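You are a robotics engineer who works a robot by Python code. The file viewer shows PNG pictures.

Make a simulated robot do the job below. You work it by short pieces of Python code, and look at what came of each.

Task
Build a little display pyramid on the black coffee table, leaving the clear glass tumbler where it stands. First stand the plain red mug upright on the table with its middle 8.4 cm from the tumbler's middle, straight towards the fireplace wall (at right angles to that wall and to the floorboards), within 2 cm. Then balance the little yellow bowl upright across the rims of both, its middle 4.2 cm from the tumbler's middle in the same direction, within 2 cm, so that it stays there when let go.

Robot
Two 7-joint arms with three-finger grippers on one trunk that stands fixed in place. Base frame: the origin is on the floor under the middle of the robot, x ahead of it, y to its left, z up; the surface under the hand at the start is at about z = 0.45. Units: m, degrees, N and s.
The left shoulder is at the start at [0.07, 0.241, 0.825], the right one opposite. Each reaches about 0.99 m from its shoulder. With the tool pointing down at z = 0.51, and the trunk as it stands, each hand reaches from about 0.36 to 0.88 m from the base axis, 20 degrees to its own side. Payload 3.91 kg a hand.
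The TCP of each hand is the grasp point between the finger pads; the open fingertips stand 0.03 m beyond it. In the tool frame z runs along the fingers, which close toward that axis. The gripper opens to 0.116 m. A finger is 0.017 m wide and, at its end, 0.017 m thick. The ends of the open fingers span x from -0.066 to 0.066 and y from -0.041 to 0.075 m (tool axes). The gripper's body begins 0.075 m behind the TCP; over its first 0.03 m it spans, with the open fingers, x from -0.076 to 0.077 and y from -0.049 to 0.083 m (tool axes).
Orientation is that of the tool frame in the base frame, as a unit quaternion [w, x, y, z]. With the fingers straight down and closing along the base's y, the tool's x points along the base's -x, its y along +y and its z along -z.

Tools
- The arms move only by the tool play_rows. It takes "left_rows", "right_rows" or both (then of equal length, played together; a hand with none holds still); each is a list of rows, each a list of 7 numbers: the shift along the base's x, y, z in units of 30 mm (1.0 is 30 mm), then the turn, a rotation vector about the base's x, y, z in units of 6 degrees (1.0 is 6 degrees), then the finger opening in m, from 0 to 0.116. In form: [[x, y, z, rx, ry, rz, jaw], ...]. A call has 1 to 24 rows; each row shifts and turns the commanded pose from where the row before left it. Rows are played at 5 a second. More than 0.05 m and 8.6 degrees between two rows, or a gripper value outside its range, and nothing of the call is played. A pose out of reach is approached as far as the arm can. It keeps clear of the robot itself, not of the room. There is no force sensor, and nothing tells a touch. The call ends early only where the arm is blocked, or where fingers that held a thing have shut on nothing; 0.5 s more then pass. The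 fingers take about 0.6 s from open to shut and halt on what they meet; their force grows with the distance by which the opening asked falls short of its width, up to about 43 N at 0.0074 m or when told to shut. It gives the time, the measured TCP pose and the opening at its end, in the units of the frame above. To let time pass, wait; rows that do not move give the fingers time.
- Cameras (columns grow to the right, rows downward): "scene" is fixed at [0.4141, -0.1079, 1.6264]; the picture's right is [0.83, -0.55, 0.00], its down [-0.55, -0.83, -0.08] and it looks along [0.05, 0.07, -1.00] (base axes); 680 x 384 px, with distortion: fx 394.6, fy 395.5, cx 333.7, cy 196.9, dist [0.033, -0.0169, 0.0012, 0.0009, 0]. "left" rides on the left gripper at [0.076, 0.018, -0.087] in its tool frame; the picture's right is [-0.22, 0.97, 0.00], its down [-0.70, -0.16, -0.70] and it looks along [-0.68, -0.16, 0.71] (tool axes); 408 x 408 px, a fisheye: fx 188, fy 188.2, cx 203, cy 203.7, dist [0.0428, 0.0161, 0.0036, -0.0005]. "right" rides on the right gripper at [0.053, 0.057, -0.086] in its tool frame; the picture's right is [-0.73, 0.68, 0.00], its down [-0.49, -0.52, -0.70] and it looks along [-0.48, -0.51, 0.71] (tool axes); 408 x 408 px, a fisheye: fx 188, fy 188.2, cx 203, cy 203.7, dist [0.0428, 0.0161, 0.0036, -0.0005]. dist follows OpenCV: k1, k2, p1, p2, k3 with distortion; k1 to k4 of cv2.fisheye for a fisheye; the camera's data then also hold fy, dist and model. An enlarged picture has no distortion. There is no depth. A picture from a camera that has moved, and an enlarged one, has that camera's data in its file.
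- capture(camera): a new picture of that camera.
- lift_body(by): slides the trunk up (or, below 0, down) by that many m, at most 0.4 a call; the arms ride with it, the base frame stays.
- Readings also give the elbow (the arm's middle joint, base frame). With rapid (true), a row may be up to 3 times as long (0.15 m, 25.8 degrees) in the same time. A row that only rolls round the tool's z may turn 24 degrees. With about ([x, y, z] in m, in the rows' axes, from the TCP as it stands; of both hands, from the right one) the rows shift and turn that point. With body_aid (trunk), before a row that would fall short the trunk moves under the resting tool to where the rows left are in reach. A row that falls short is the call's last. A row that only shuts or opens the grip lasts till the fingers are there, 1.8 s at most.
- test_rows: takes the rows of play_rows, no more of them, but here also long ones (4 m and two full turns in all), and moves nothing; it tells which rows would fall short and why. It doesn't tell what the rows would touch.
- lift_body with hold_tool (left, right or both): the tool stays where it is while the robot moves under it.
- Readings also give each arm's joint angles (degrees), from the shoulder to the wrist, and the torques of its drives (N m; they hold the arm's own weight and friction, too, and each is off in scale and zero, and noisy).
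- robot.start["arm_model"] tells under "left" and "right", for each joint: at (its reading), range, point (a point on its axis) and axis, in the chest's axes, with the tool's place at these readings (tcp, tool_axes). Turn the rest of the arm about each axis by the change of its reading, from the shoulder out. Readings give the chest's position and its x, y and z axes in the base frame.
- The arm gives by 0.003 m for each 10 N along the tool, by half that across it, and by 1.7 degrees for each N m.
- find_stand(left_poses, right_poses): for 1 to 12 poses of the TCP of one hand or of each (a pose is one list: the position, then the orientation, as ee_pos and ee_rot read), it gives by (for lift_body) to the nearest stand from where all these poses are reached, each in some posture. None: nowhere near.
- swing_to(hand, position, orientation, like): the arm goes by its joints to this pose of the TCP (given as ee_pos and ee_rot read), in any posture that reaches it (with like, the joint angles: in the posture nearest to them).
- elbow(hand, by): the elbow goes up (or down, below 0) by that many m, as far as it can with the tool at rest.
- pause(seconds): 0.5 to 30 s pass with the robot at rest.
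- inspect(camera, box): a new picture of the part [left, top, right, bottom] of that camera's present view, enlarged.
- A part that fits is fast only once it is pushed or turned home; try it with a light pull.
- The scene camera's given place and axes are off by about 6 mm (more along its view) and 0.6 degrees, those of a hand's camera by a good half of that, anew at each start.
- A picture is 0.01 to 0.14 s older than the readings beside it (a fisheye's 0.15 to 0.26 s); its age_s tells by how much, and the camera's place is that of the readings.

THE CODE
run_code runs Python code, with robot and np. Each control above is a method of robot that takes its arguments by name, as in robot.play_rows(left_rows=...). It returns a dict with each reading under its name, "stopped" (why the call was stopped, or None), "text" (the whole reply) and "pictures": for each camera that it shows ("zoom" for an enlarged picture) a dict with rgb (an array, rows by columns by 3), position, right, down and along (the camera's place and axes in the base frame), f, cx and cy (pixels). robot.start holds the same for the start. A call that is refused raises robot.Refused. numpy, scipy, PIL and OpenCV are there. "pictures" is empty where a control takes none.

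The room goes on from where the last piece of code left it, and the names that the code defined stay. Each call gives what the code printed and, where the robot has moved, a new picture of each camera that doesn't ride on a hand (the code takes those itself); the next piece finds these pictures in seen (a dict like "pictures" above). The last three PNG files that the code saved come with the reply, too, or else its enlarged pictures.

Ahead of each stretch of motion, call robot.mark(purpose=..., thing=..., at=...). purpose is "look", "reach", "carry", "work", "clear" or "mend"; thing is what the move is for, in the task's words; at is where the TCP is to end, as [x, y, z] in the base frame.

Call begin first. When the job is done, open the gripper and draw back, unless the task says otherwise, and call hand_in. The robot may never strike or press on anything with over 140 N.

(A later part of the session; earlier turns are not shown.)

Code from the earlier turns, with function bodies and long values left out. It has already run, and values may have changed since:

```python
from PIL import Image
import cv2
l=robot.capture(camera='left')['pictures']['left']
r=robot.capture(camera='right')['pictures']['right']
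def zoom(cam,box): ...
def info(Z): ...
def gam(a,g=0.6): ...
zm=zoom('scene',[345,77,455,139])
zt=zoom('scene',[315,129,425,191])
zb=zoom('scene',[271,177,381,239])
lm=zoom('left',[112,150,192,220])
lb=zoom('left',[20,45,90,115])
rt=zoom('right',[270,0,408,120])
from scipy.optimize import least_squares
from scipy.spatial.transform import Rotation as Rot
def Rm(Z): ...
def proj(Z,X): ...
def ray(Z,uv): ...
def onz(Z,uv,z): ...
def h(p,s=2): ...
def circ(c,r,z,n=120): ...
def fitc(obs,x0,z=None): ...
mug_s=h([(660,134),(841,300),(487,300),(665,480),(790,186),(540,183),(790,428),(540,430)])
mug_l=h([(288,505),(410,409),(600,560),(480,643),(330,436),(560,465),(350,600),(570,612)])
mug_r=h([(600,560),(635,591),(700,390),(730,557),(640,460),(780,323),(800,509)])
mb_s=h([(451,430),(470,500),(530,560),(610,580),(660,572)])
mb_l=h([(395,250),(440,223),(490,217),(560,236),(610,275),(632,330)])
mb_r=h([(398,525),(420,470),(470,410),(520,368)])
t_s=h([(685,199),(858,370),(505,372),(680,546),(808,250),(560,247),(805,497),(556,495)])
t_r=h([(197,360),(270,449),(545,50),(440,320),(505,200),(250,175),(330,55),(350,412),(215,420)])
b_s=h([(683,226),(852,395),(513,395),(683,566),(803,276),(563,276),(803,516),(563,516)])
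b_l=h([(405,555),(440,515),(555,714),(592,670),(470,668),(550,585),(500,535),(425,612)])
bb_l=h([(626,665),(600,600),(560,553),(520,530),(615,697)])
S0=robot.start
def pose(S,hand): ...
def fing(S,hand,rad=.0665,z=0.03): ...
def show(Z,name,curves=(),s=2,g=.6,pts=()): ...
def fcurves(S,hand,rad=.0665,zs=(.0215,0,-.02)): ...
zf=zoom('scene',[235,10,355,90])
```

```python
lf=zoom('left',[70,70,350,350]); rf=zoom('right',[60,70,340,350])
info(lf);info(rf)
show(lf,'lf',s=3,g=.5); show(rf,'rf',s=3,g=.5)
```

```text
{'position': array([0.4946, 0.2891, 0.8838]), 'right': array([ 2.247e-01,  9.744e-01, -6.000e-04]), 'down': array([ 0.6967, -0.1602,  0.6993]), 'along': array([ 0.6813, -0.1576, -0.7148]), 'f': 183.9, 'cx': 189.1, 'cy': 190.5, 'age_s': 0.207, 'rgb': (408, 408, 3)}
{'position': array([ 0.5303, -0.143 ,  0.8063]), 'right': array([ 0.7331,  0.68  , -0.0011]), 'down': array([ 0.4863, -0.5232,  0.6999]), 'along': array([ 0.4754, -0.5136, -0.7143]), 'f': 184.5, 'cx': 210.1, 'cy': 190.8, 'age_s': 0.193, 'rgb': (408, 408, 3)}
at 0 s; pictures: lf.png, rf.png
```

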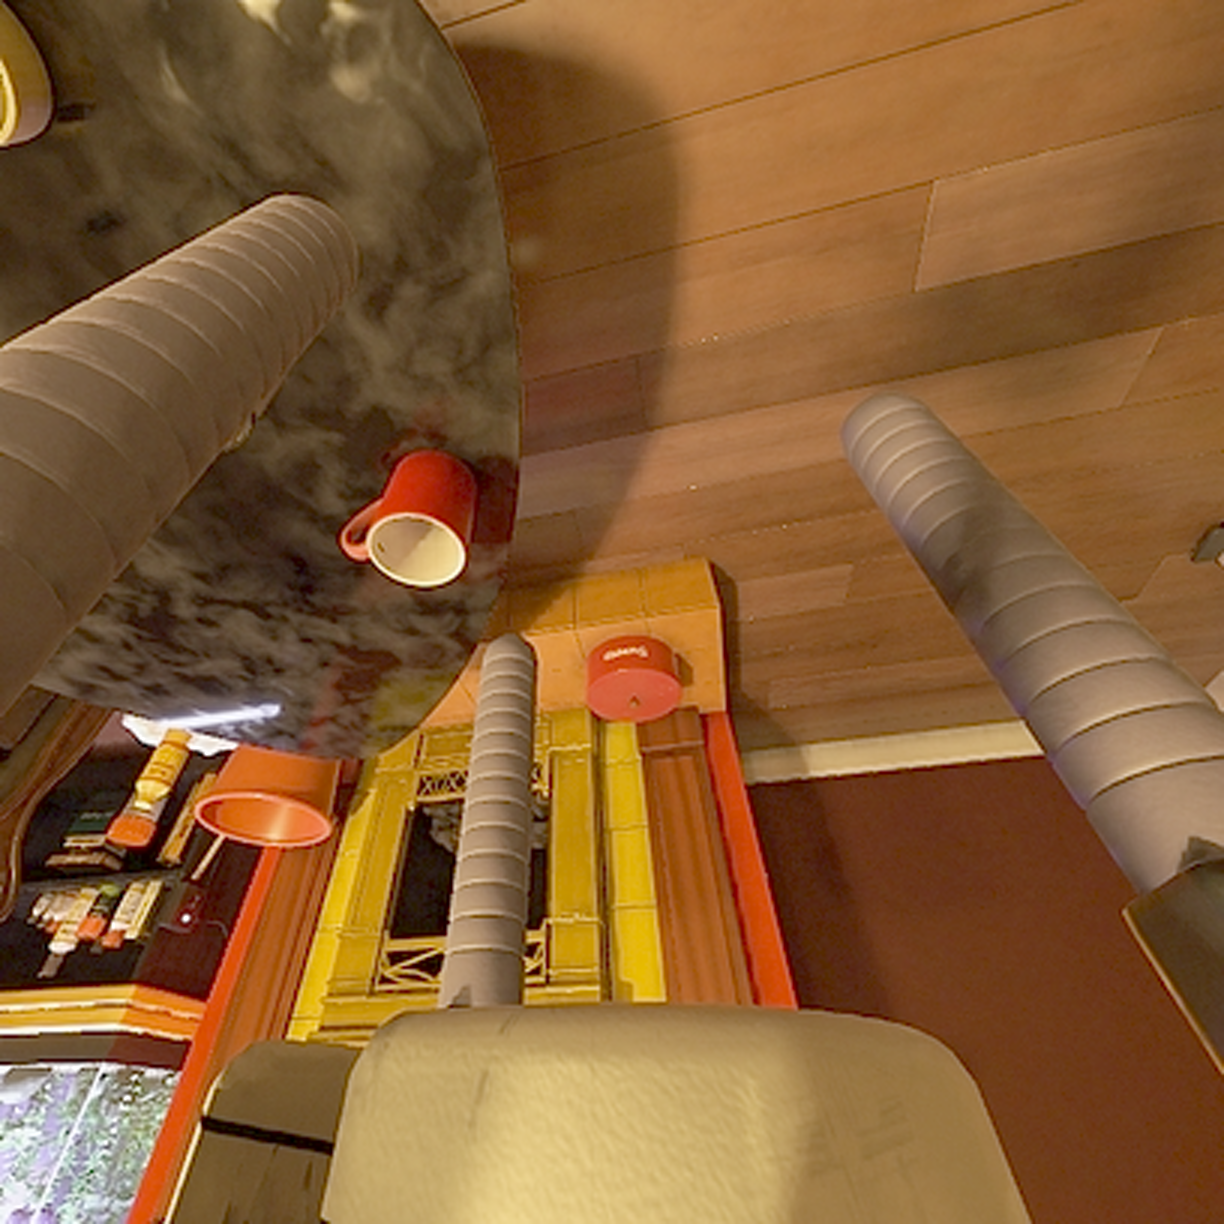

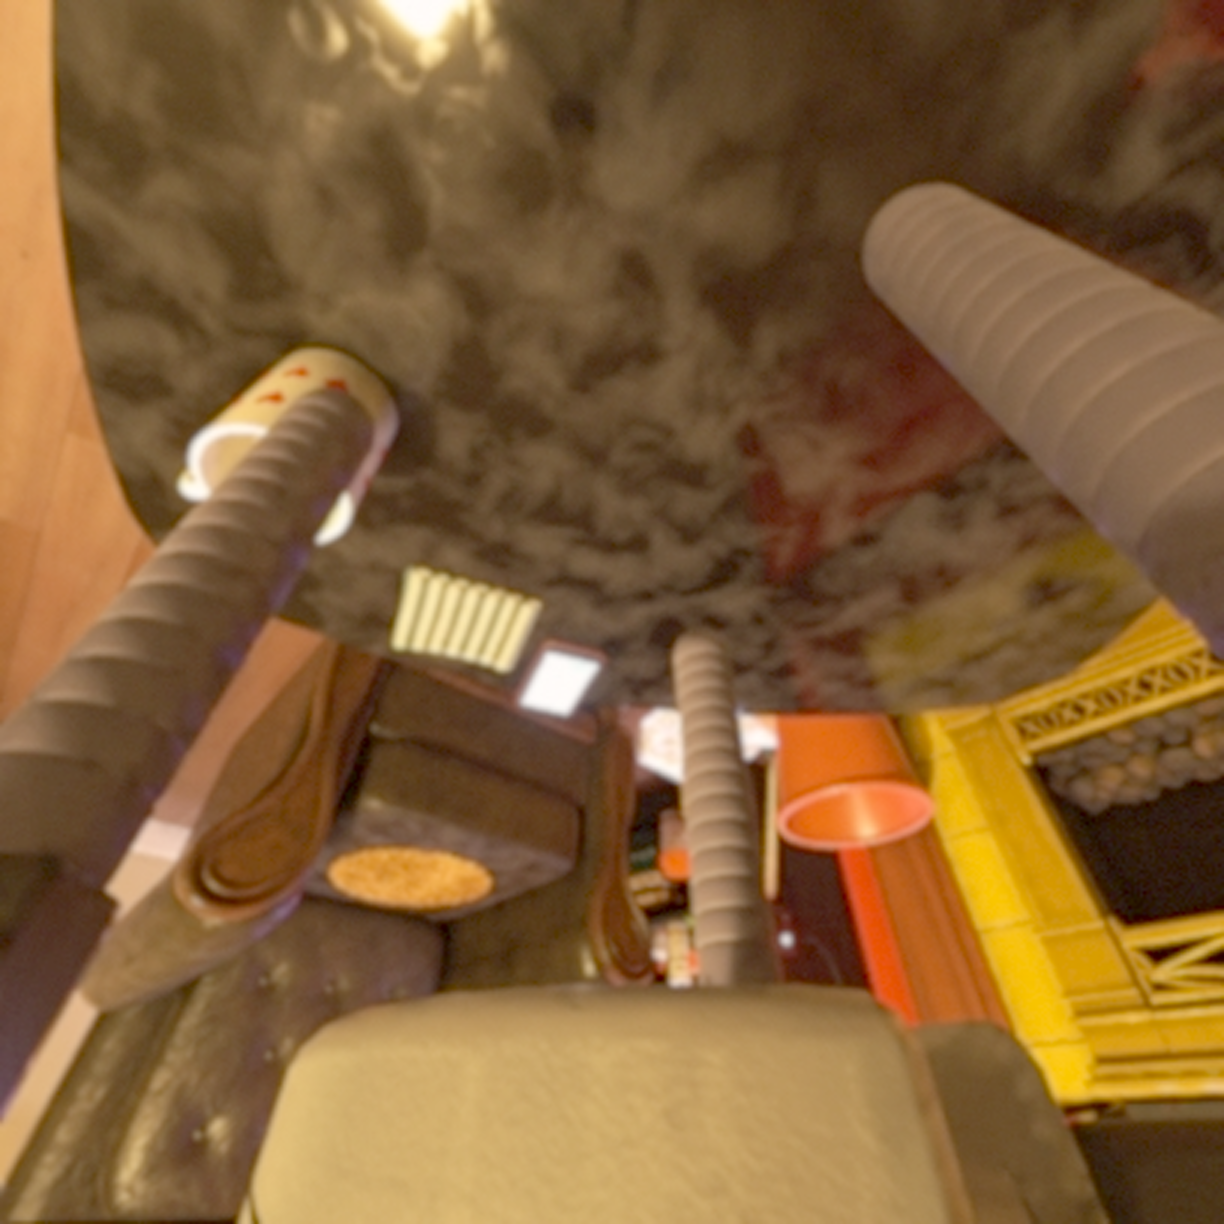

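```python
def corr(Z,e):
    Y=dict(Z); M=Rm(Z); Y['position']=Z['position']+e[:3]@M
    M2=(M.T@Rot.from_rotvec(e[3:]).as_matrix()).T
    Y['right'],Y['down'],Y['along']=M2; return Y
def raycap(o,d,a,b):
    # distance between rays and the segment a-b
    ts=np.linspace(0,1,400)[:,None]; Q=a+(b-a)*ts-o
    al=Q@d.T; D=np.sqrt(np.maximum((Q**2).sum(1)[:,None]-al**2,0)); i=D.argmin(0); return D.min(0),al[i,np.arange(len(d))]
FO=[ # cam, pic, state, hand, finger idx, pts
('left',lf,S0,'left',2,h([(0,347),(100,293),(200,236),(262,202),(292,194),(335,212),(358,260),(335,313),(280,385),(150,537),(50,660)],3)),
('left',lf,S0,'left',0,h([(842,435),(858,404),(888,392),(925,405),(1000,483),(1100,585),(1200,688),(900,538),(1000,690),(1100,838)],3)),
('left',lf,S0,'left',1,h([(510,632),(484,655),(536,660),(472,750),(455,880),(442,985),(533,750),(528,880),(522,985)],3)),
('right',rf,S0,'right',0,h([(863,255),(885,205),(935,183),(975,192),(1100,256),(1200,307),(900,315),(1000,426),(1100,534),(1190,628)],3)),
('right',rf,S0,'right',2,h([(330,387),(295,402),(372,425),(240,467),(130,585),(30,697),(340,495),(260,634),(170,783)],3)),
('right',rf,S0,'right',1,h([(697,632),(671,660),(728,660),(681,760),(690,870),(699,970),(741,745),(763,880)],3)),
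('scene',zf,S0,'left',1,h([(984,230),(987,310),(990,375),(1026,411),(1063,375),(1062,300),(1061,230),(1000,400),(1053,400)])),
('scene',zf,S0,'left',2,h([(544,560),(558,605),(572,648),(606,674),(641,638),(622,565),(602,495),(632,663),(583,666)])),
]
tb_s=h([(517,495),(560,555),(610,580),(660,586),(710,574)])
tb_r=h([(96,380),(103,430),(135,461),(104,335),(125,285)])
CO=[('scene',zm,'mug','rim',mug_s),('left',lm,'mug','rim',mug_l),('right',rt,'mug','rim',mug_r),
('scene',zm,'mug','base',mb_s),('left',lm,'mug','base',mb_l),('right',rt,'mug','base',mb_r),
('scene',zt,'tum','rim',t_s),('right',rt,'tum','rim',t_r),('scene',zt,'tum','base',tb_s),('right',rt,'tum','base',tb_r),
('scene',zb,'bowl','rim',b_s),('left',lb,'bowl','rim',b_l),('left',lb,'bowl','base',bb_l)]
PO=[]  # point correspondences
V0=dict(scene=np.zeros(6),left=np.zeros(6),right=np.zeros(6),fin=np.array([.0665,.0085,.0215]),zt=np.array([.45]),
 mug=np.array([.76,.1]),tum=np.array([.6,0]),bowl=np.array([.43,-.04]),
 mugS=np.array([.04,.095,.04]),tumS=np.array([.04,.095,.033]),bowlS=np.array([.04,.04,.036]))
def BA(V0):
    keys=list(V0); idx=np.cumsum([0]+[len(V0[k]) for k in keys])
    un=lambda x:{k:x[idx[i]:idx[i+1]] for i,k in enumerate(keys)}
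    def res(x,verb=False):
        V=un(x); R=[]
        R+=[V['scene']/np.array([.005,.005,.009,.008,.008,.008]),V['left']/np.array([.003]*3+[.005]*3),V['right']/np.array([.003]*3+[.005]*3)]
        R+=[(V['fin']-[.0665,.0085,.0215])/[.0005,.0003,.001],(V['zt']-.45)/.006]
        for cam,Z,S,hand,i,uv in FO:
            Y=corr(Z,V[cam]); d=ray(Y,uv); rad=V['fin'][0]+(S[hand+'_finger_gap']-.116)/2
            D,al=raycap(Y['position'],d,fing(S,hand,rad,V['fin'][2])[i],fing(S,hand,rad,-.09)[i])
            R.append((D-V['fin'][1])/(.0012 if cam!=hand else .0004))
            if verb: print('F',cam,i,((D-V['fin'][1])*1e3).round(1))
        for cam,Z,o,part,uv in CO:
            Y=corr(Z,V[cam]); Sh=V[o.rstrip('0123456789')+'S']; z0=V['zt'][0]+(V[o][2] if len(V[o])>2 else 0)
            rr,z=(Sh[0],z0+Sh[1]) if part=='rim' else (Sh[2],z0+.002)
            e=np.linalg.norm(onz(Y,uv,z)[:,:2]-V[o][:2],axis=1)-rr; R.append(e/.0007)
            if verb: print('C',cam,o,part,(e*1e3).round(1))
        for obs in PO:
            os_=[];ds=[]
            for cam,Z,uv in obs:
                Y=corr(Z,V[cam]); os_.append(Y['position']); ds.append(ray(Y,uv)[0])
            A=[np.eye(3)-np.outer(d,d) for d in ds]; X=np.linalg.solve(sum(A),sum(a@o for a,o in zip(A,os_)))
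            e=np.concatenate([a@(X-o)/np.linalg.norm(X-o) for a,o in zip(A,os_)]); R.append(e/.002)
            if verb: print('P',X.round(3),np.abs(e).max().round(4))
        return np.concatenate(R)
    o=least_squares(res,np.concatenate([V0[k] for k in keys]),loss='soft_l1',x_scale=.003,diff_step=None)
    res(o.x,True); sd=un(np.sqrt(np.diag(np.linalg.pinv(o.jac.T@o.jac)))); V=un(o.x)
    for k in keys: print(k,V[k].round(4),'+-',sd[k].round(4))
    return V
np.set_printoptions(suppress=True,linewidth=160)
V=BA(V0)
```

```text
F left 2 [ 0.2  0.1  0.2  0.1 -0.   0.1 -0.1  0.1  0.5  0.1  0.2]
F left 0 [-0.2 -0.  -0.1  0.  -0.   0.1  0.1  0.1  0.2 -0. ]
F left 1 [ 0.5  0.1 -0.6 -0.1 -0.1 -0.2 -0.2 -0.  -0.3]
F right 0 [-0.4 -0.2  0.2  0.9  0.5  0.3 -0.3  0.1  0.2  0.1]
F right 2 [ 0.7 -0.5  0.2 -0.8 -0.3 -0.3 -0.4  0.2  0.2]
F right 1 [-0.5  1.1 -0.5  0.3  0.1 -0.2 -0.6 -0.5]
F scene 1 [-0.   0.1  0.1 -0.3  0.1 -0.  -0.2 -0.  -0. ]
F scene 2 [-0.4 -0.2 -0.1 -0.1 -0.3 -0.3 -0.3 -0.1  0.1]
C scene mug rim [ 0.1  0.1  0.1  0.4  0.2 -0.1 -0.1  0.5]
C left mug rim [-0.3  0.5 -0.1  1.  -0.8 -0.1 -1.   0.3]
C right mug rim [-2.  -0.5  0.7  0.4  0.1 -0.3 -0.2]
C scene mug base [-0.1 -0.1  0.   0.   0.3]
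C left mug base [ 0.3 -0.  -0.2 -0.2  0.2 -0.3]
C right mug base [ 0.   1.  -0.3 -0.2]
C scene tum rim [ 0.1 -0.   0.2 -0.2  0.4 -0.  -0.2  0.2]
C right tum rim [ 1.  -0.3 -0.   0.9 -0.3  0.2 -0.6 -0.2 -0.4]
C scene tum base [-0.4  0.2  0.1  0.2  0.1]
C right tum base [ 0.4 -0.1 -0.3  0.3 -0.5]
C scene bowl rim [ 0.2 -0.1 -0.   0.   0.1  0.1  0.  -0.1]
C left bowl rim [-0.  -0.4  0.2 -0.1 -0.1 -0.5  1.  -0. ]
C left bowl base [-0.3 -0.8  0.6  0.2  0.1]
scene [ 0.0036  0.0009 -0.0038  0.0058 -0.0066 -0.0116] +- [0.0033 0.0032 0.0027 0.003  0.0031 0.0027]
left [-0.0001 -0.0005  0.0063  0.0026  0.0019  0.0034] +- [0.0003 0.0008 0.001  0.0022 0.0025 0.0018]
right [-0.0025 -0.      0.0057 -0.0018  0.003   0.0038] +- [0.0004 0.0009 0.001  0.0033 0.0032 0.0019]
fin [0.0666 0.0083 0.0211] +- [0.0003 0.0001 0.001 ]
zt [0.4516] +- [0.0022]
mug [0.7639 0.1017] +- [0.0012 0.0007]
tum [0.6077 0.0094] +- [0.0008 0.0008]
bowl [ 0.4303 -0.0375] +- [0.0009 0.001 ]
mugS [0.0401 0.0935 0.038 ] +- [0.0002 0.001  0.0005]
tumS [0.0397 0.0913 0.0356] +- [0.0002 0.0016 0.0006]
bowlS [0.0399 0.0348 0.0382] +- [0.0002 0.0015 0.0007]
at 0 s; pictures: none, as the robot has not moved
```

```python
Y=corr(zm,V['scene'])
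for uv,z in(((748,470),.532),((812,600),.515)):
    p=onz(Y,h([uv]),z)[0]; d=p[:2]-V['mug']; print(p,np.degrees(np.arctan2(d[1],d[0])),np.hypot(*d))
for cam,Z,p in(('scene',zb,h([(8,0),(468,708)])),('left',lf,h([(505,168),(1075,3)],3)),('left',lf,h([(520,287),(933,181)],3))):
    a=onz(corr(Z,V[cam]),p,0); d=a[1]-a[0]; print('board',np.degrees(np.arctan2(d[1],d[0])))
from scipy.interpolate import splprep,splev
RD=np.diag([-1.,1,-1])
def Ryaw(a): return Rot.from_euler('z',a,degrees=True).as_matrix()@RD
def quat(R):
    q=Rot.from_matrix(R).as_quat(); return [q[3],q[0],q[1],q[2]]
def bez(P,t):
    P=[np.tile(p,(len(t),1)) for p in np.array(P,float)]; t=t[:,None]
    while len(P)>1: P=[a*(1-t)+b*t for a,b in zip(P[:-1],P[1:])]
    return P[0]
def mkrows(S,hand,ctrl,R1,jaw,n,rspan=(0,1),verb=False):
    p0,R0=pose(S,hand); C=bez([p0]+list(ctrl),np.linspace(0,1,400))
    L=np.r_[0,np.cumsum(np.linalg.norm(np.diff(C,axis=0),axis=1))]
    u=np.linspace(0,1,n+1); s=.5-.5*np.cos(np.pi*u)
    Pp=np.c_[[np.interp(s*L[-1],L,C[:,i]) for i in range(3)]].T
    rv=np.zeros(3) if R1 is None else Rot.from_matrix(R1@R0.T).as_rotvec(degrees=True)
    w=np.clip((u-rspan[0])/(rspan[1]-rspan[0]),0,1); w=.5-.5*np.cos(np.pi*w)
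    if verb: print(Pp.round(3))
    J=np.broadcast_to(jaw,(n,))
    return [list(map(float,np.r_[(Pp[i+1]-Pp[i])/.03,rv*(w[i+1]-w[i])/6,J[i]])) for i in range(n)]
def st(S):
    print('t',S['t'],'stopped',S['stopped'])
    for k in('left','right'): print(k,S[k+'_ee_pos'],S[k+'_ee_rot'],S[k+'_finger_gap'],S[k+'_joint angles'],S[k+'_joint torques'])
print(robot.find_stand(left_poses=[[.764,.102,.515]+quat(Ryaw(0)),[.692,.009,.515]+quat(Ryaw(30))],right_poses=[[.43,-.0375,.49]+quat(Ryaw(0)),[.65,.009,.585]+quat(Ryaw(0))])['text'])
rows=mkrows(S0,'left',[[.764,.102,.74],[.764,.102,.615]],Ryaw(0),.116,13)
print(robot.test_rows(left_rows=rows+[[0,0,-3.33,0,0,0,.116],[0,0,1,0,0,0,.116],[-2.4,-3.1,0,0,0,5,.116],[0,0,-1,0,0,0,.116]])['text'])
```

```text
[0.76279765 0.06169775 0.532     ] -91.6341954952435 0.040050855151947014
[0.76341837 0.03063108 0.515     ] -90.42020315603862 0.07110314832900358
board -89.51655626679762
board 89.95802517513063
board 90.11477230656033
by: 0.0
every row is in reach
at 0 s; pictures: scene
```

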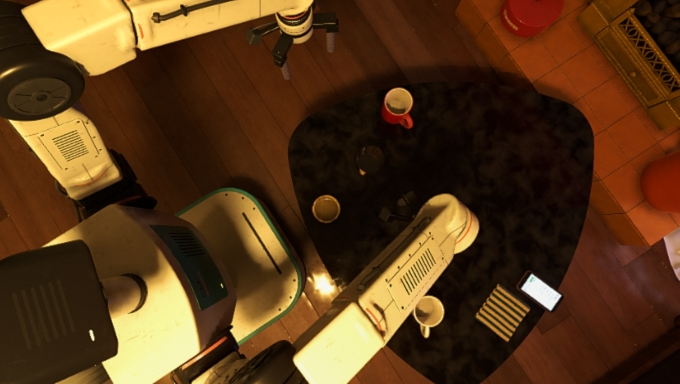

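```python
robot.mark(purpose='reach',thing='plain red mug',at=[.764,.102,.515])
S1=robot.play_rows(left_rows=rows); st(S1)
l1=robot.capture(camera='left')['pictures']['left']
def ocurves(V,objs=('mug','tum','bowl')):
    cs=[]
    for o in objs:
        Sh=V[o.rstrip('0123456789')+'S']; z0=V['zt'][0]+(V[o][2] if len(V[o])>2 else 0)
        cs+=[circ(V[o],Sh[0],z0+Sh[1],60),circ(V[o],Sh[2],z0+.002,60)]
    return cs
show(corr(l1,V['left']),'l1',ocurves(V),s=3)
```

```text
t 3.8 stopped None
left [0.7624, 0.0987, 0.6159] [-0.001, 0.0, 1.0, 0.0] 0.1159 [120.6, -10.6, 4.7, 55.3, 22.8, -76.2, 32.3] [30.01, 3.25, -0.59, -11.41, 0.22, 0.09, 0.16]
right [0.5836, -0.201, 0.7201] [-0.001, -0.001, 1.0, 0.0] 0.1161 [156.5, -0.4, 5.2, 102.7, 14.8, -62.9, 23.2] [18.12, 0.91, -0.1, -8.33, -0.1, 0.26, -0.07]
at 4 s; pictures: scene, l1.png
```

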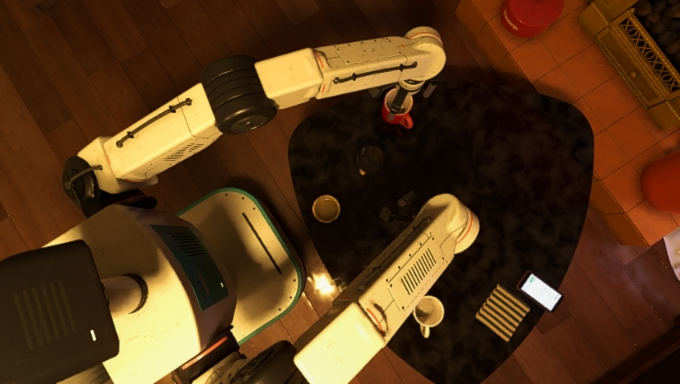

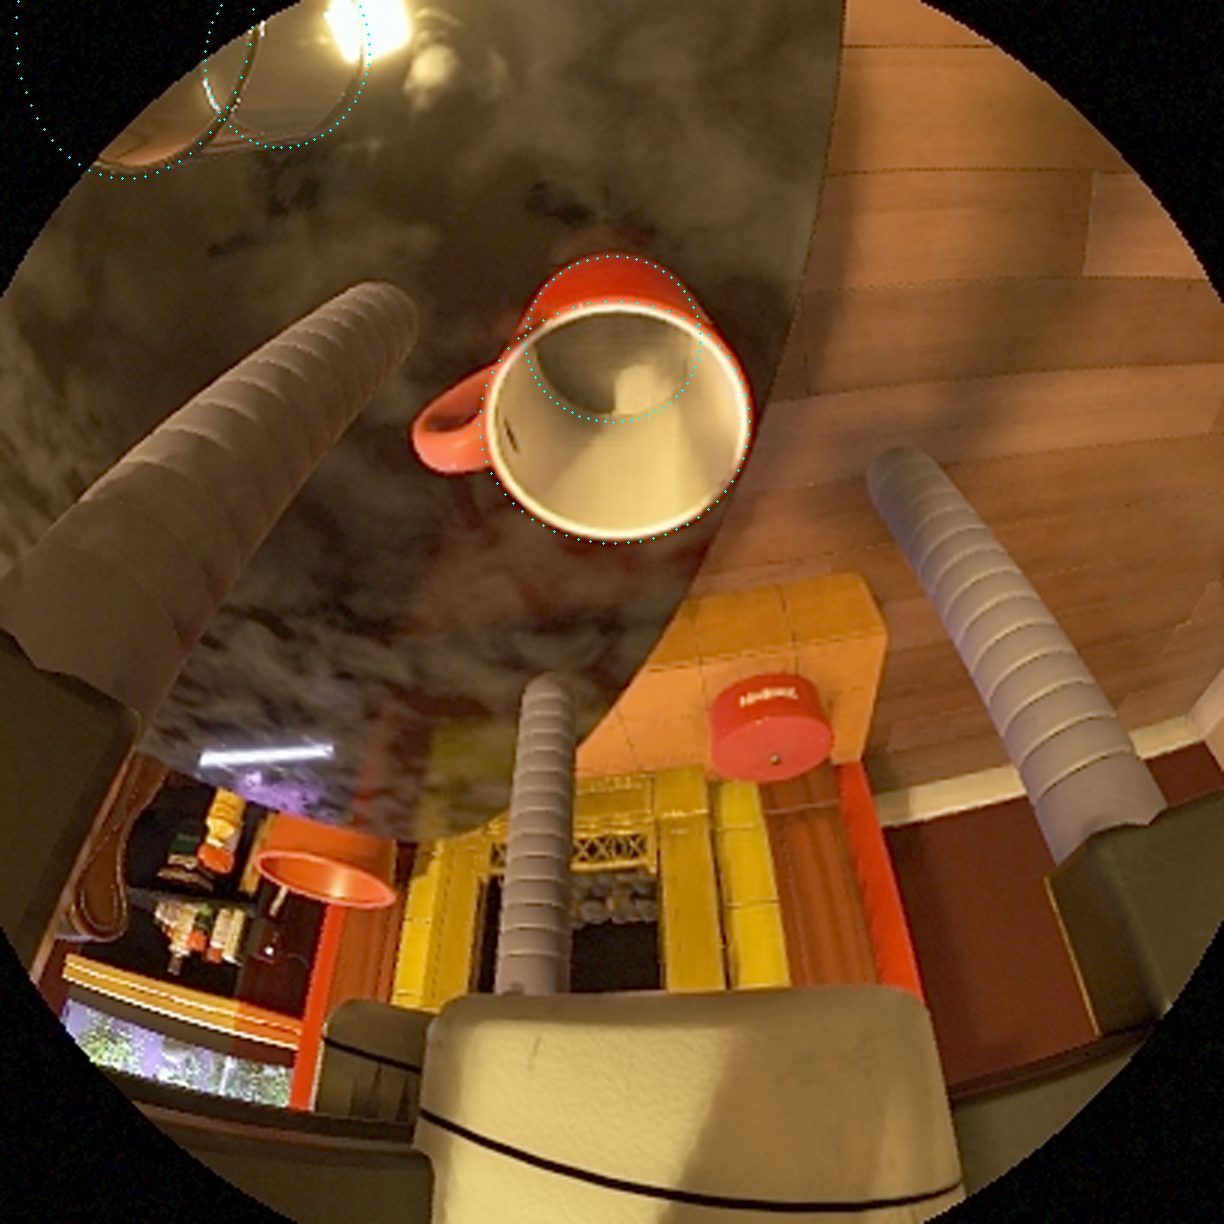

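```python
lm1=zoom('left',[130,70,265,195]); lt1=zoom('left',[30,0,135,70])
show(corr(lm1,V['left']),'lm1',s=3); show(corr(lt1,V['left']),'lt1',s=3,g=.5)
c=robot.capture(camera='scene'); st(c)
```

```text
Traceback (most recent call last):
  File "code10", line 3, in <module>
    c=robot.capture(camera='scene'); st(c)
                                     ~~^^^
  File "code8", line 26, in st
    print('t',S['t'],'stopped',S['stopped'])
              ~^^^^^
KeyError: 't'
at 4 s; pictures: lm1.png, lt1.png
```

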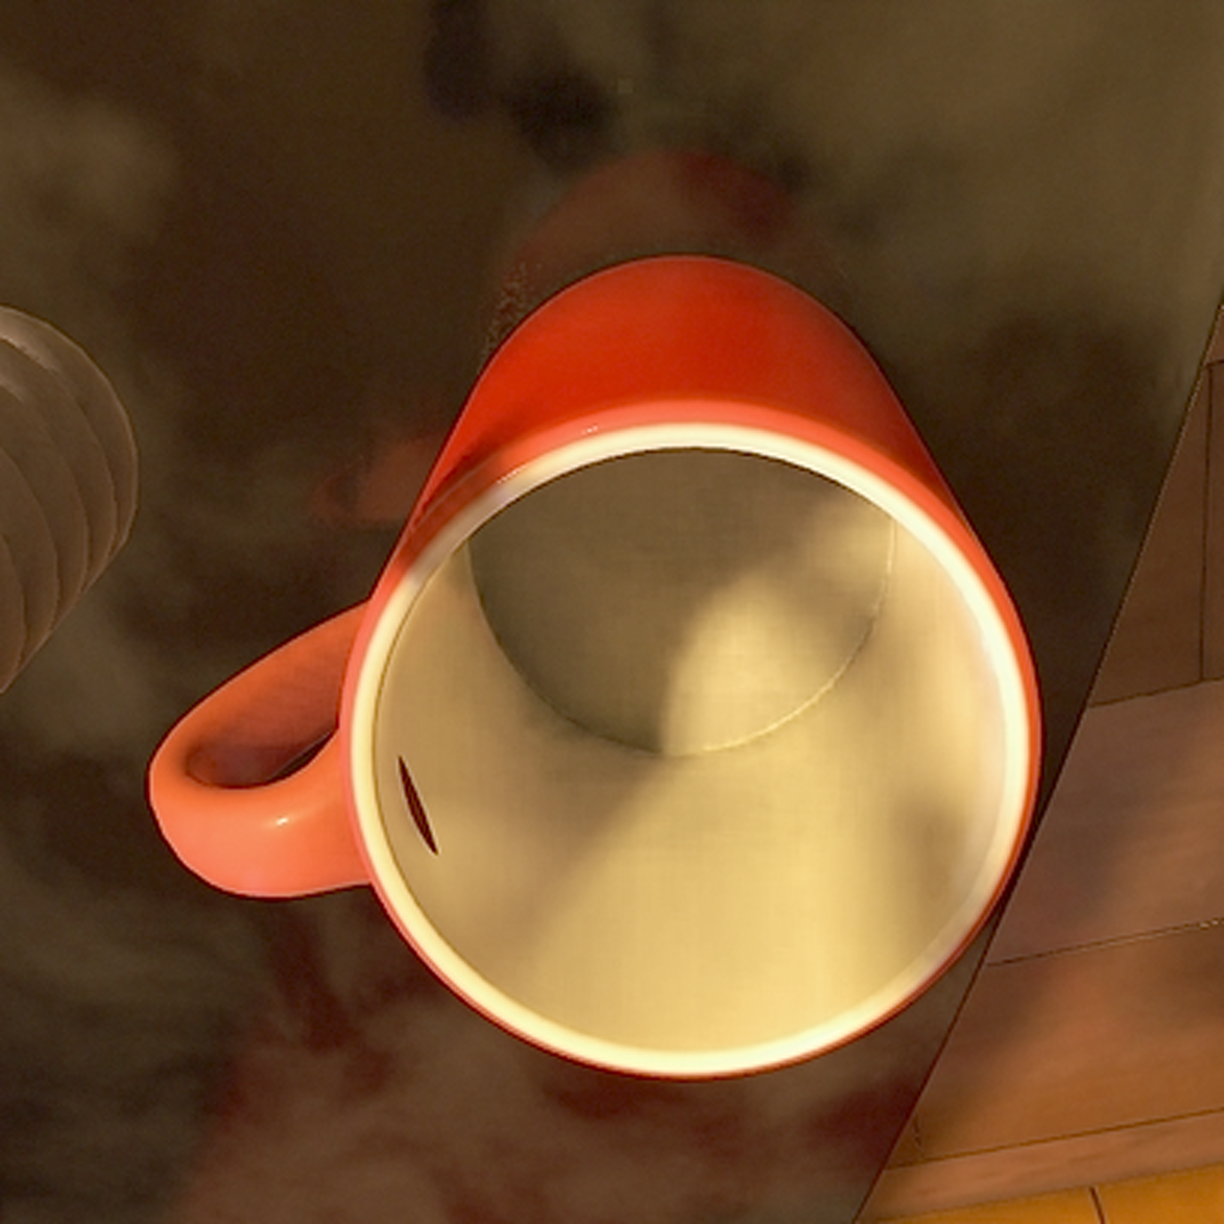

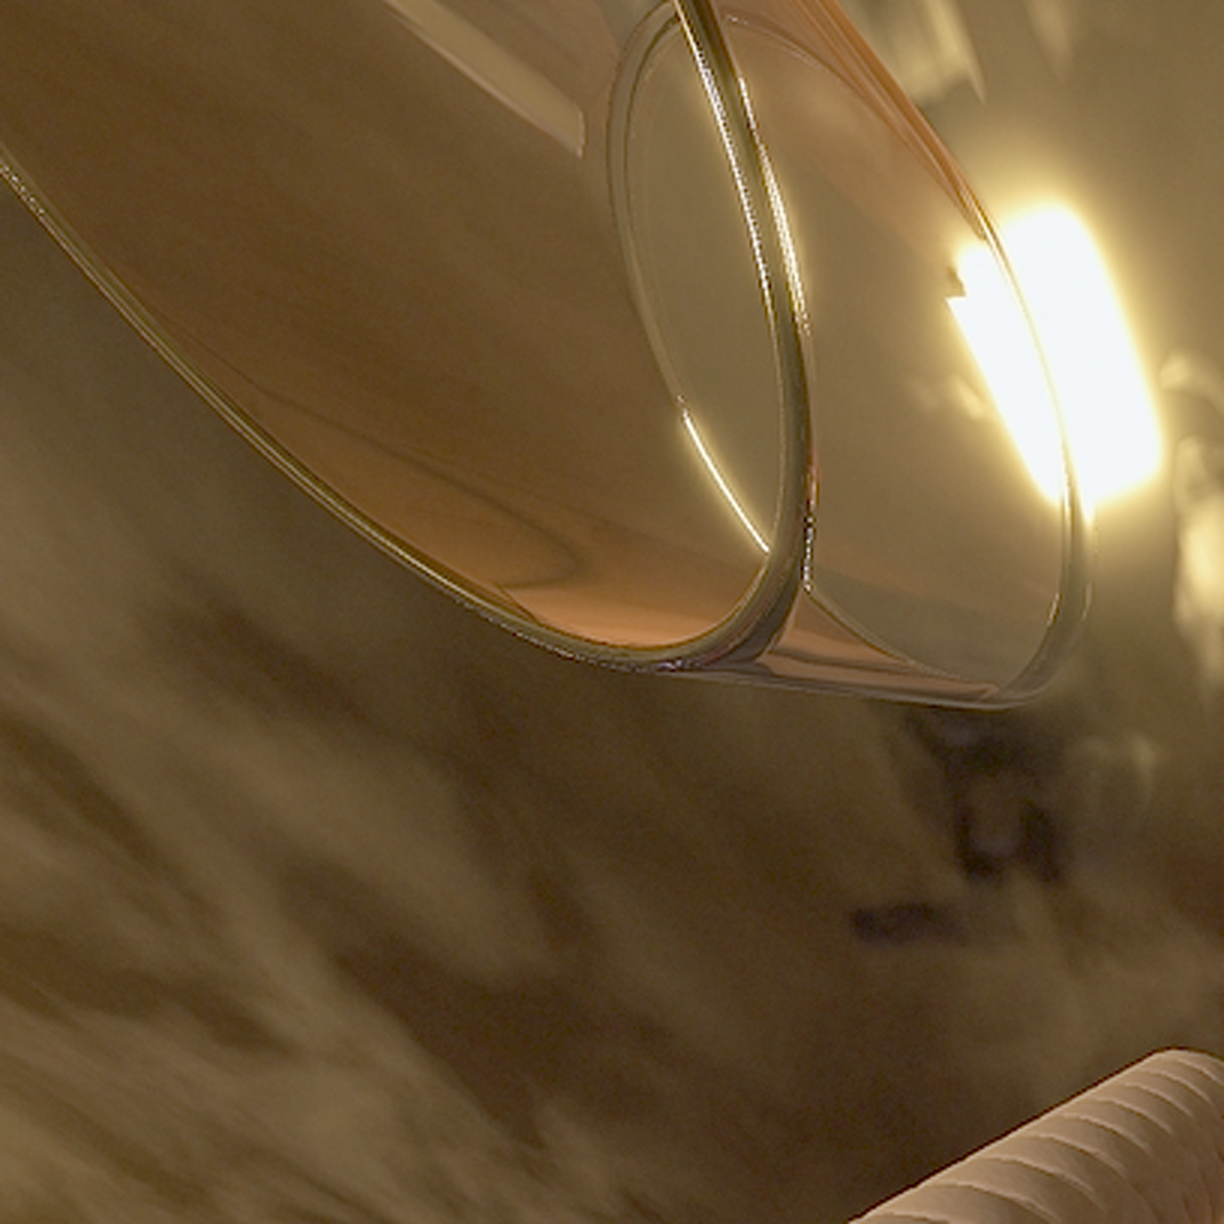

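```python
CO+=[('left',lm1,'mug','rim',h([(339,745),(1043,745),(690,1080),(690,399),(440,980),(940,980),(440,503),(935,503),(375,890),(1010,600)],3)),
('left',lm1,'mug','base',h([(680,254),(580,280),(500,345),(780,278),(860,340)],3)),
('left',lt1,'tum','rim',h([(0,180),(150,346),(300,489),(450,597),(570,657),(670,672),(770,642),(808,585),(818,450),(800,270),(750,90)],3)),
('left',lt1,'tum','base',h([(1000,710),(1060,675),(1090,600),(1094,530)],3))]
V=BA(V)
print(lm1['position'],l1['position'])
```

```text
F left 2 [ 0.1  0.1  0.2  0.1 -0.   0.  -0.2  0.1  0.5  0.1  0.1]
F left 0 [-0.3 -0.1 -0.1  0.1  0.   0.1  0.   0.1  0.2  0.1]
F left 1 [ 0.6 -0.  -0.5 -0.1 -0.1 -0.2 -0.2 -0.1 -0.4]
F right 0 [-0.4 -0.   0.4  1.   0.6  0.4 -0.4  0.1  0.2  0.2]
F right 2 [ 0.7 -0.5  0.2 -0.8 -0.3 -0.3 -0.4  0.2  0.2]
F right 1 [-0.3  0.9 -0.3  0.2  0.  -0.2 -0.5 -0.5]
F scene 1 [ 0.   0.2  0.3 -0.6 -0.1 -0.1 -0.2 -0.  -0.4]
F scene 2 [-0.4 -0.1 -0.  -0.1 -0.4 -0.3 -0.3 -0.2  0.1]
C scene mug rim [-0.1  0.1 -0.   0.5  0.1 -0.3  0.   0.5]
C left mug rim [-0.2  0.6 -0.3  0.8 -0.6 -0.2 -1.2  0.1]
C right mug rim [-1.6 -0.1  0.8  0.8  0.4 -0.4  0.2]
C scene mug base [-0.  -0.  -0.  -0.1  0.1]
C left mug base [ 0.1 -0.1 -0.3 -0.3  0.1 -0.4]
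C right mug base [ 0.1  1.1 -0.3 -0.3]
C scene tum rim [-0.3 -0.3 -0.4 -0.7  0.1 -0.5 -0.6 -0.4]
C right tum rim [ 0.7 -0.6  0.1  0.8 -0.2  0.  -0.7 -0.5 -0.7]
C scene tum base [-0.4  0.2  0.   0.1 -0.1]
C right tum base [ 1.1  0.4 -0.2  1.   0. ]
C scene bowl rim [ 0.2 -0.2  0.1  0.1  0.   0.1  0.1 -0. ]
C left bowl rim [-0.1 -0.4  0.3 -0.1 -0.1 -0.7  0.9 -0.1]
C left bowl base [-0.1 -0.7  0.6  0.   0.1]
C left mug rim [-0.2  0.1 -0.1  0.4 -0.5  0.3  0.2 -0.4 -0.6 -0.1]
C left mug base [0.2 0.1 0.2 0.1 0.3]
C left tum rim [ 1.4  0.8  0.5 -0.2 -0.3 -0.5  0.7  1.2  0.6  1.4  1.6]
C left tum base [-0.4 -0.4 -0.3 -0.2]
scene [ 0.0065  0.0013 -0.0019  0.0072 -0.0095 -0.0137] +- [0.003  0.0031 0.0025 0.0028 0.0027 0.0025]
left [-0.0005 -0.0004  0.0066  0.0036  0.0046  0.0041] +- [0.0002 0.0008 0.001  0.0015 0.0015 0.0017]
right [-0.003   0.0002  0.0059  0.0006  0.0067  0.0038] +- [0.0004 0.0008 0.001  0.0025 0.0027 0.0015]
fin [0.0664 0.0083 0.0211] +- [0.0003 0.0001 0.001 ]
zt [0.4522] +- [0.0017]
mug [0.7634 0.1033] +- [0.0006 0.0004]
tum [0.6078 0.0108] +- [0.0005 0.0005]
bowl [ 0.4308 -0.0363] +- [0.0007 0.0009]
mugS [0.04   0.0934 0.038 ] +- [0.0002 0.0008 0.0004]
tumS [0.0401 0.0895 0.0357] +- [0.0002 0.0011 0.0003]
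bowlS [0.0398 0.034  0.0384] +- [0.0002 0.0012 0.0006]
[0.6861 0.1182 0.7024] [0.6861 0.1182 0.7024]
at 4 s; pictures: none, as the robot has not moved
```

```python
rows=mkrows(S1,'left',[[.7635,.103,.58],[.7635,.103,.515]],Ryaw(0),[.116,.116,.116,.112,.106,.10,.094],7)
rows+=[[0,0,0,0,0,0,.086],[0,0,0,0,0,0,.073]]
S2=robot.play_rows(left_rows=rows); st(S2)
l2=robot.capture(camera='left')['pictures']['left']
show(corr(l2,V['left']),'l2',ocurves(V),s=3)
```

```text
t 10.9 stopped None
left [0.7648, 0.1049, 0.5144] [0.0, 0.001, 1.0, 0.002] 0.08 [111.0, -11.0, 2.8, 53.0, 19.6, -67.3, 29.0] [32.91, 1.88, 0.22, -11.27, 0.18, 0.22, 0.21]
right [0.5838, -0.201, 0.72] [-0.001, -0.001, 1.0, 0.0] 0.1161 [156.5, -0.4, 5.2, 102.7, 14.8, -62.9, 23.2] [18.1, 0.91, -0.27, -8.55, -0.09, 0.25, -0.07]
at 11 s; pictures: scene, l2.png
```

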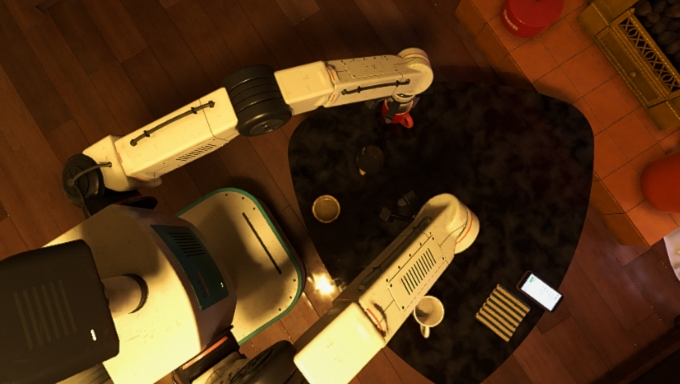

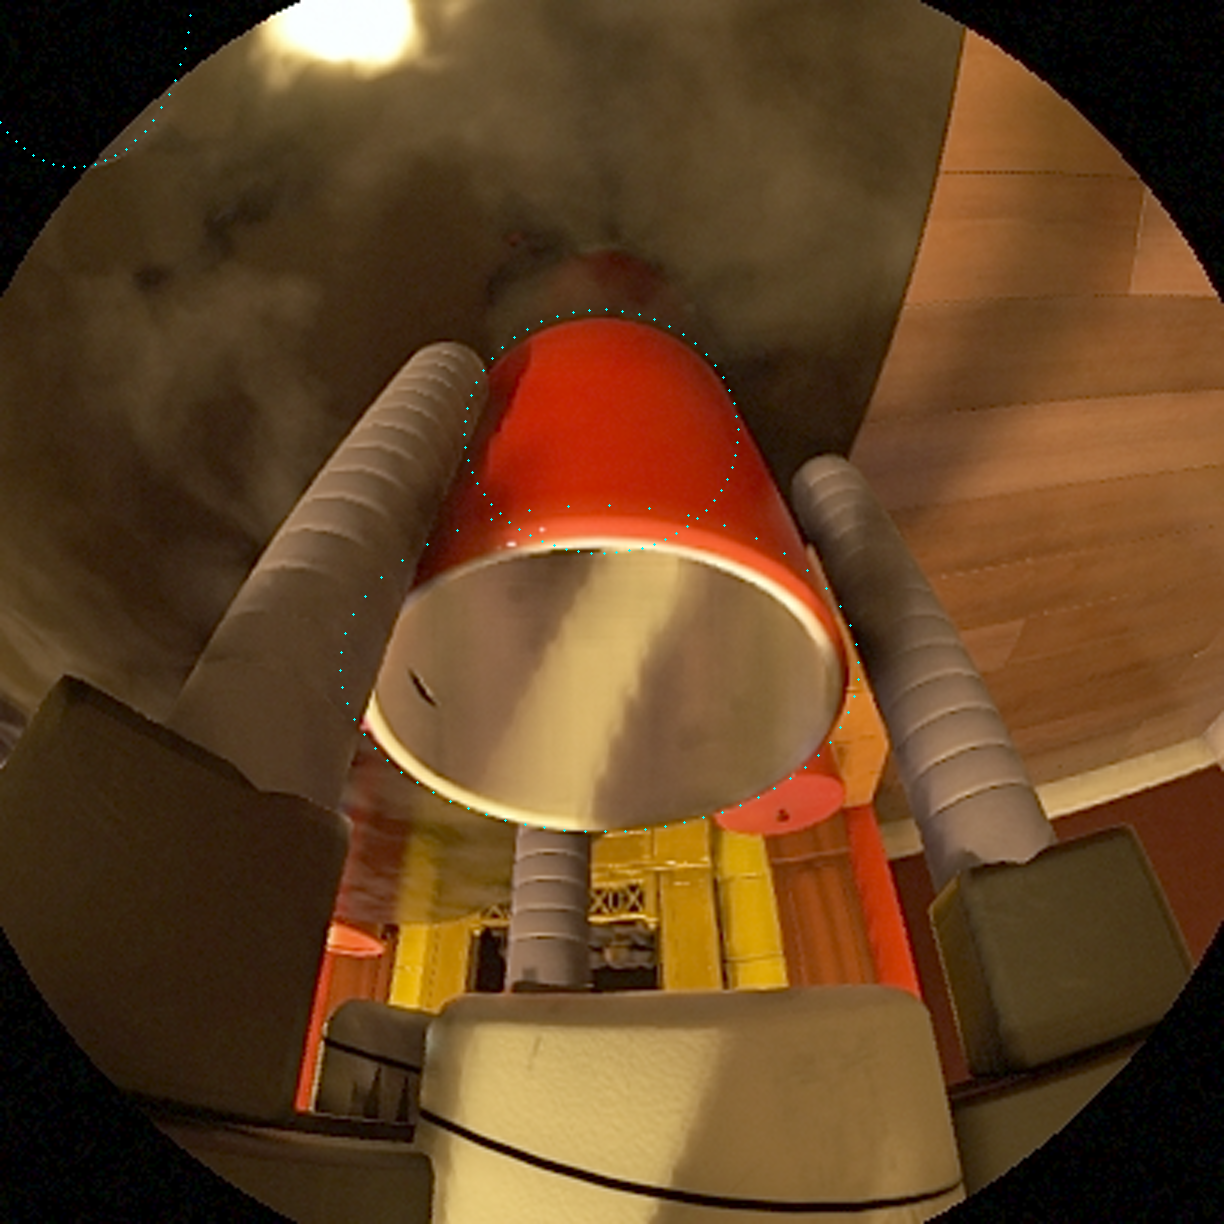

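```python
robot.mark(purpose='carry',thing='plain red mug',at=[.693,.011,.5144])
rows=mkrows(S2,'left',[[.765,.105,.565],[.745,.02,.555],[.706,.011,.533]],Ryaw(30),.073,11,rspan=(.15,.95))
S3=robot.play_rows(left_rows=rows); st(S3)
l3=robot.capture(camera='left')['pictures']['left']
V3=dict(V); V3['mug3']=np.r_[S3['left_ee_pos'][:2],S3['left_ee_pos'][2]-.5144]
show(corr(l3,V['left']),'l3',ocurves(V3,('mug3','tum')),s=3)
r3=zoom('right',[270,0,408,120]); show(corr(r3,V['right']),'r3',ocurves(V3,('mug3','tum')),s=3)
```

```text
t 14.0 stopped None
left [0.7051, 0.0107, 0.5314] [0.001, -0.26, 0.966, 0.002] 0.08 [118.8, -13.9, 15.3, 65.4, 7.5, -61.6, 71.6] [29.73, 4.59, 1.6, -10.86, 0.23, 0.11, 0.19]
right [0.5839, -0.2012, 0.7201] [-0.001, -0.001, 1.0, 0.0] 0.1161 [156.5, -0.4, 5.2, 102.7, 14.8, -62.8, 23.2] [17.73, 0.51, -0.24, -8.2, -0.15, 0.31, -0.1]
at 15 s; pictures: scene, l3.png, r3.png
```

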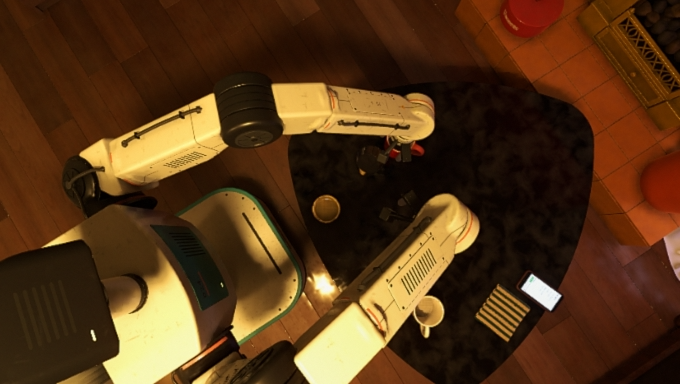

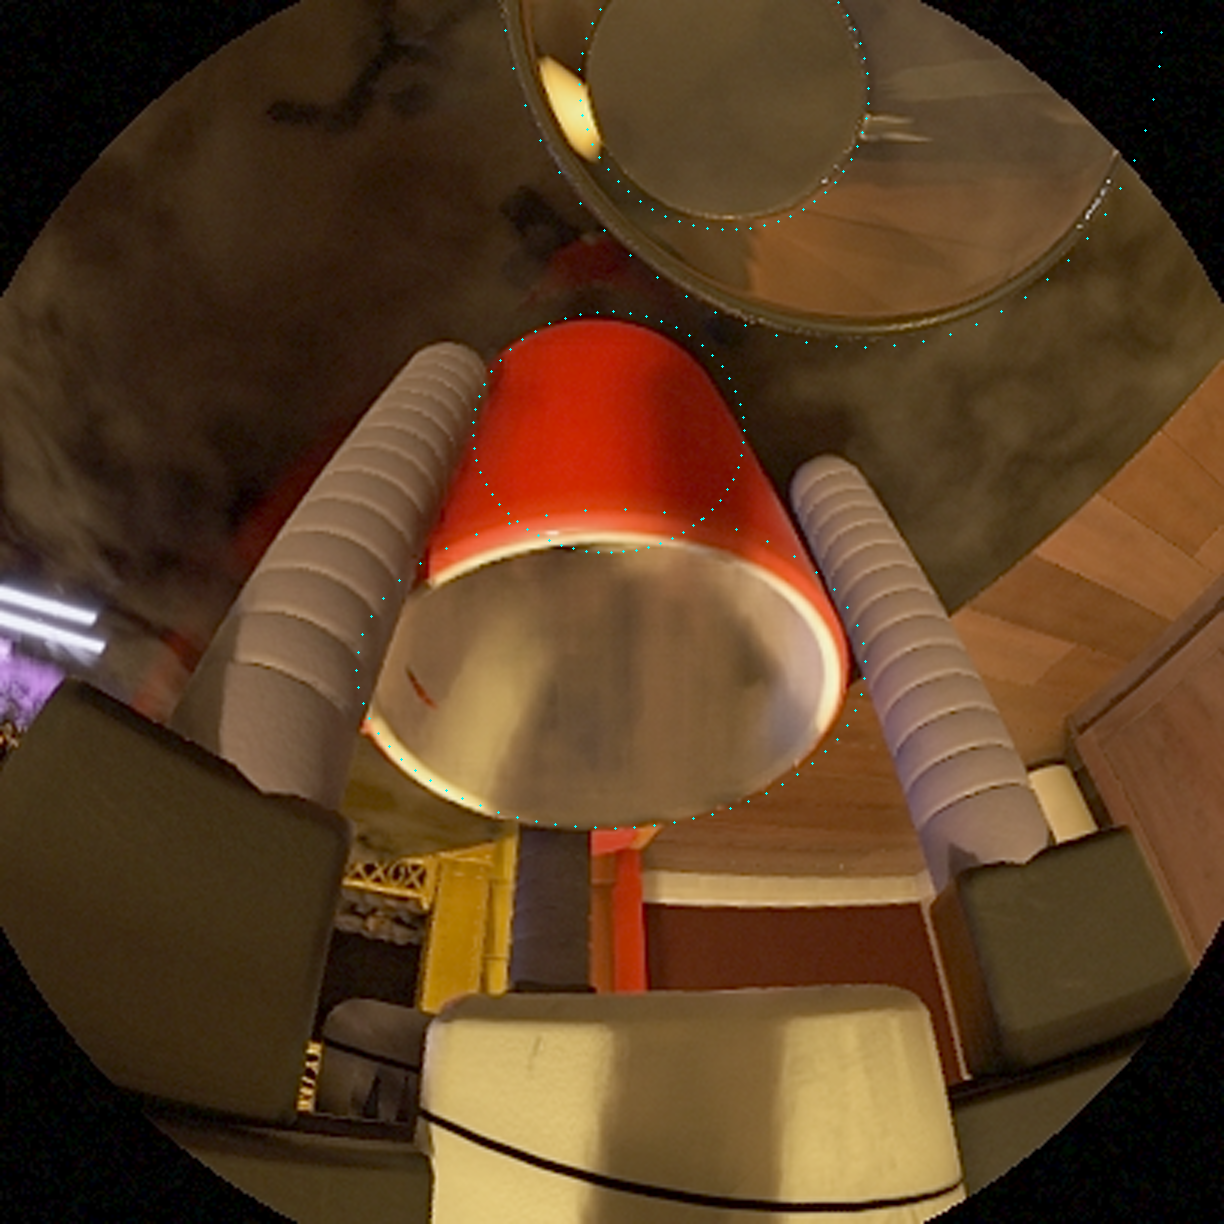

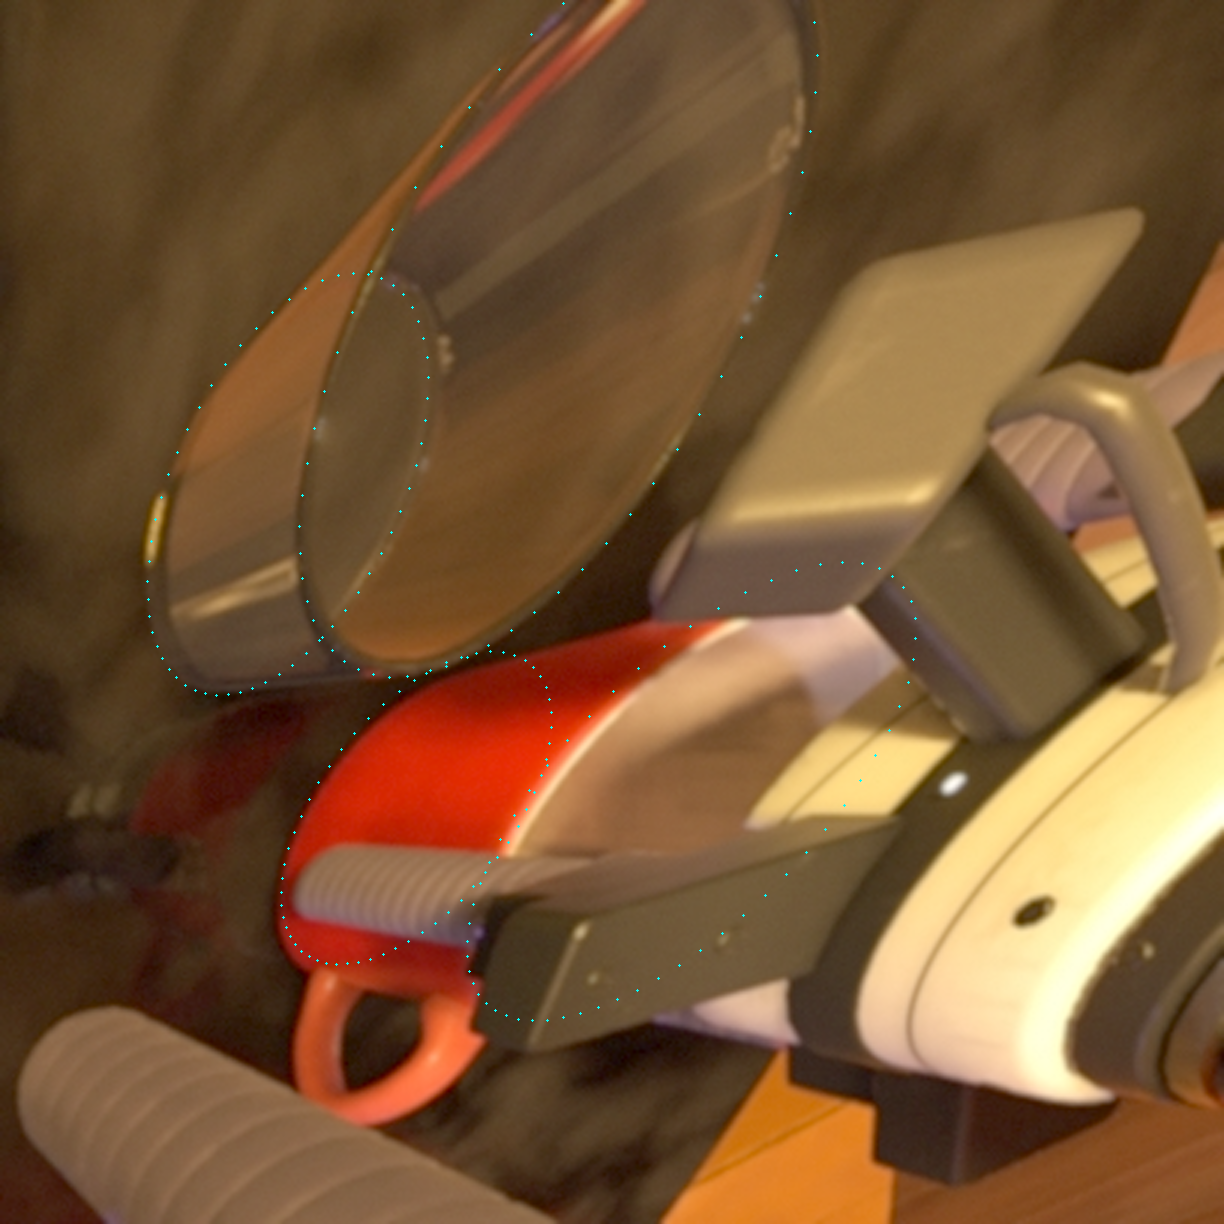

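```python
Y=corr(l3,V['left'])
t3=h([(502,10),(513,65),(547,150),(600,218),(680,283),(760,324),(860,338),(960,318),(1040,272),(1100,205),(1120,160)],3)
m3=h([(850,665),(810,755),(720,808),(600,829),(480,815),(400,765),(600,512),(500,525),(700,522),(780,560),(830,610)],3)
for z in(.538,.540,.542,.544): print('tum',z,fitc([(Y,t3)],[.608,.01,.04],z=z))
for z in(.558,.560,.562,.564): print('mug',z,fitc([(Y,m3)],[.705,.01,.04],z=z))
```

```text
tum 0.538 (array([0.6063, 0.011 , 0.0412]), np.float64(0.0004))
tum 0.54 (array([0.6071, 0.0104, 0.0401]), np.float64(0.0004))
tum 0.542 (array([0.6078, 0.0098, 0.039 ]), np.float64(0.0003))
tum 0.544 (array([0.6086, 0.0092, 0.0379]), np.float64(0.0003))
mug 0.558 (array([0.713 , 0.0102, 0.044 ]), np.float64(0.002))
mug 0.56 (array([0.7102, 0.0094, 0.0424]), np.float64(0.0019))
mug 0.562 (array([0.7073, 0.0086, 0.0408]), np.float64(0.0018))
mug 0.564 (array([0.7045, 0.0078, 0.0392]), np.float64(0.0018))
at 15 s; pictures: none, as the robot has not moved
```

```python
rows=mkrows(S3,'left',[[.691,.0113,.529],[.691,.0113,.513]],Ryaw(30),.073,6)
S4=robot.play_rows(left_rows=rows); st(S4)
l4=robot.capture(camera='left')['pictures']['left']
V3['mug3']=np.r_[S4['left_ee_pos'][:2],0]
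show(corr(l4,V['left']),'l4',ocurves(V3,('mug3','tum')),s=3)
r4=zoom('right',[270,0,408,120]); show(corr(r4,V['right']),'r4',ocurves(V3,('mug3','tum')),s=3)
```

```text
t 18.7 stopped None
left [0.6918, 0.0117, 0.5149] [0.0, -0.26, 0.966, -0.003] 0.0795 [119.0, -13.8, 15.2, 68.9, 6.8, -57.4, 70.3] [29.21, 3.56, 1.45, -9.35, 0.19, 0.05, 0.11]
right [0.5837, -0.2012, 0.72] [-0.001, -0.001, 1.0, 0.0] 0.1161 [156.4, -0.4, 5.2, 102.7, 14.8, -62.8, 23.2] [17.71, 0.95, -0.09, -8.67, -0.09, 0.24, -0.07]
at 20 s; pictures: scene, l4.png, r4.png
```

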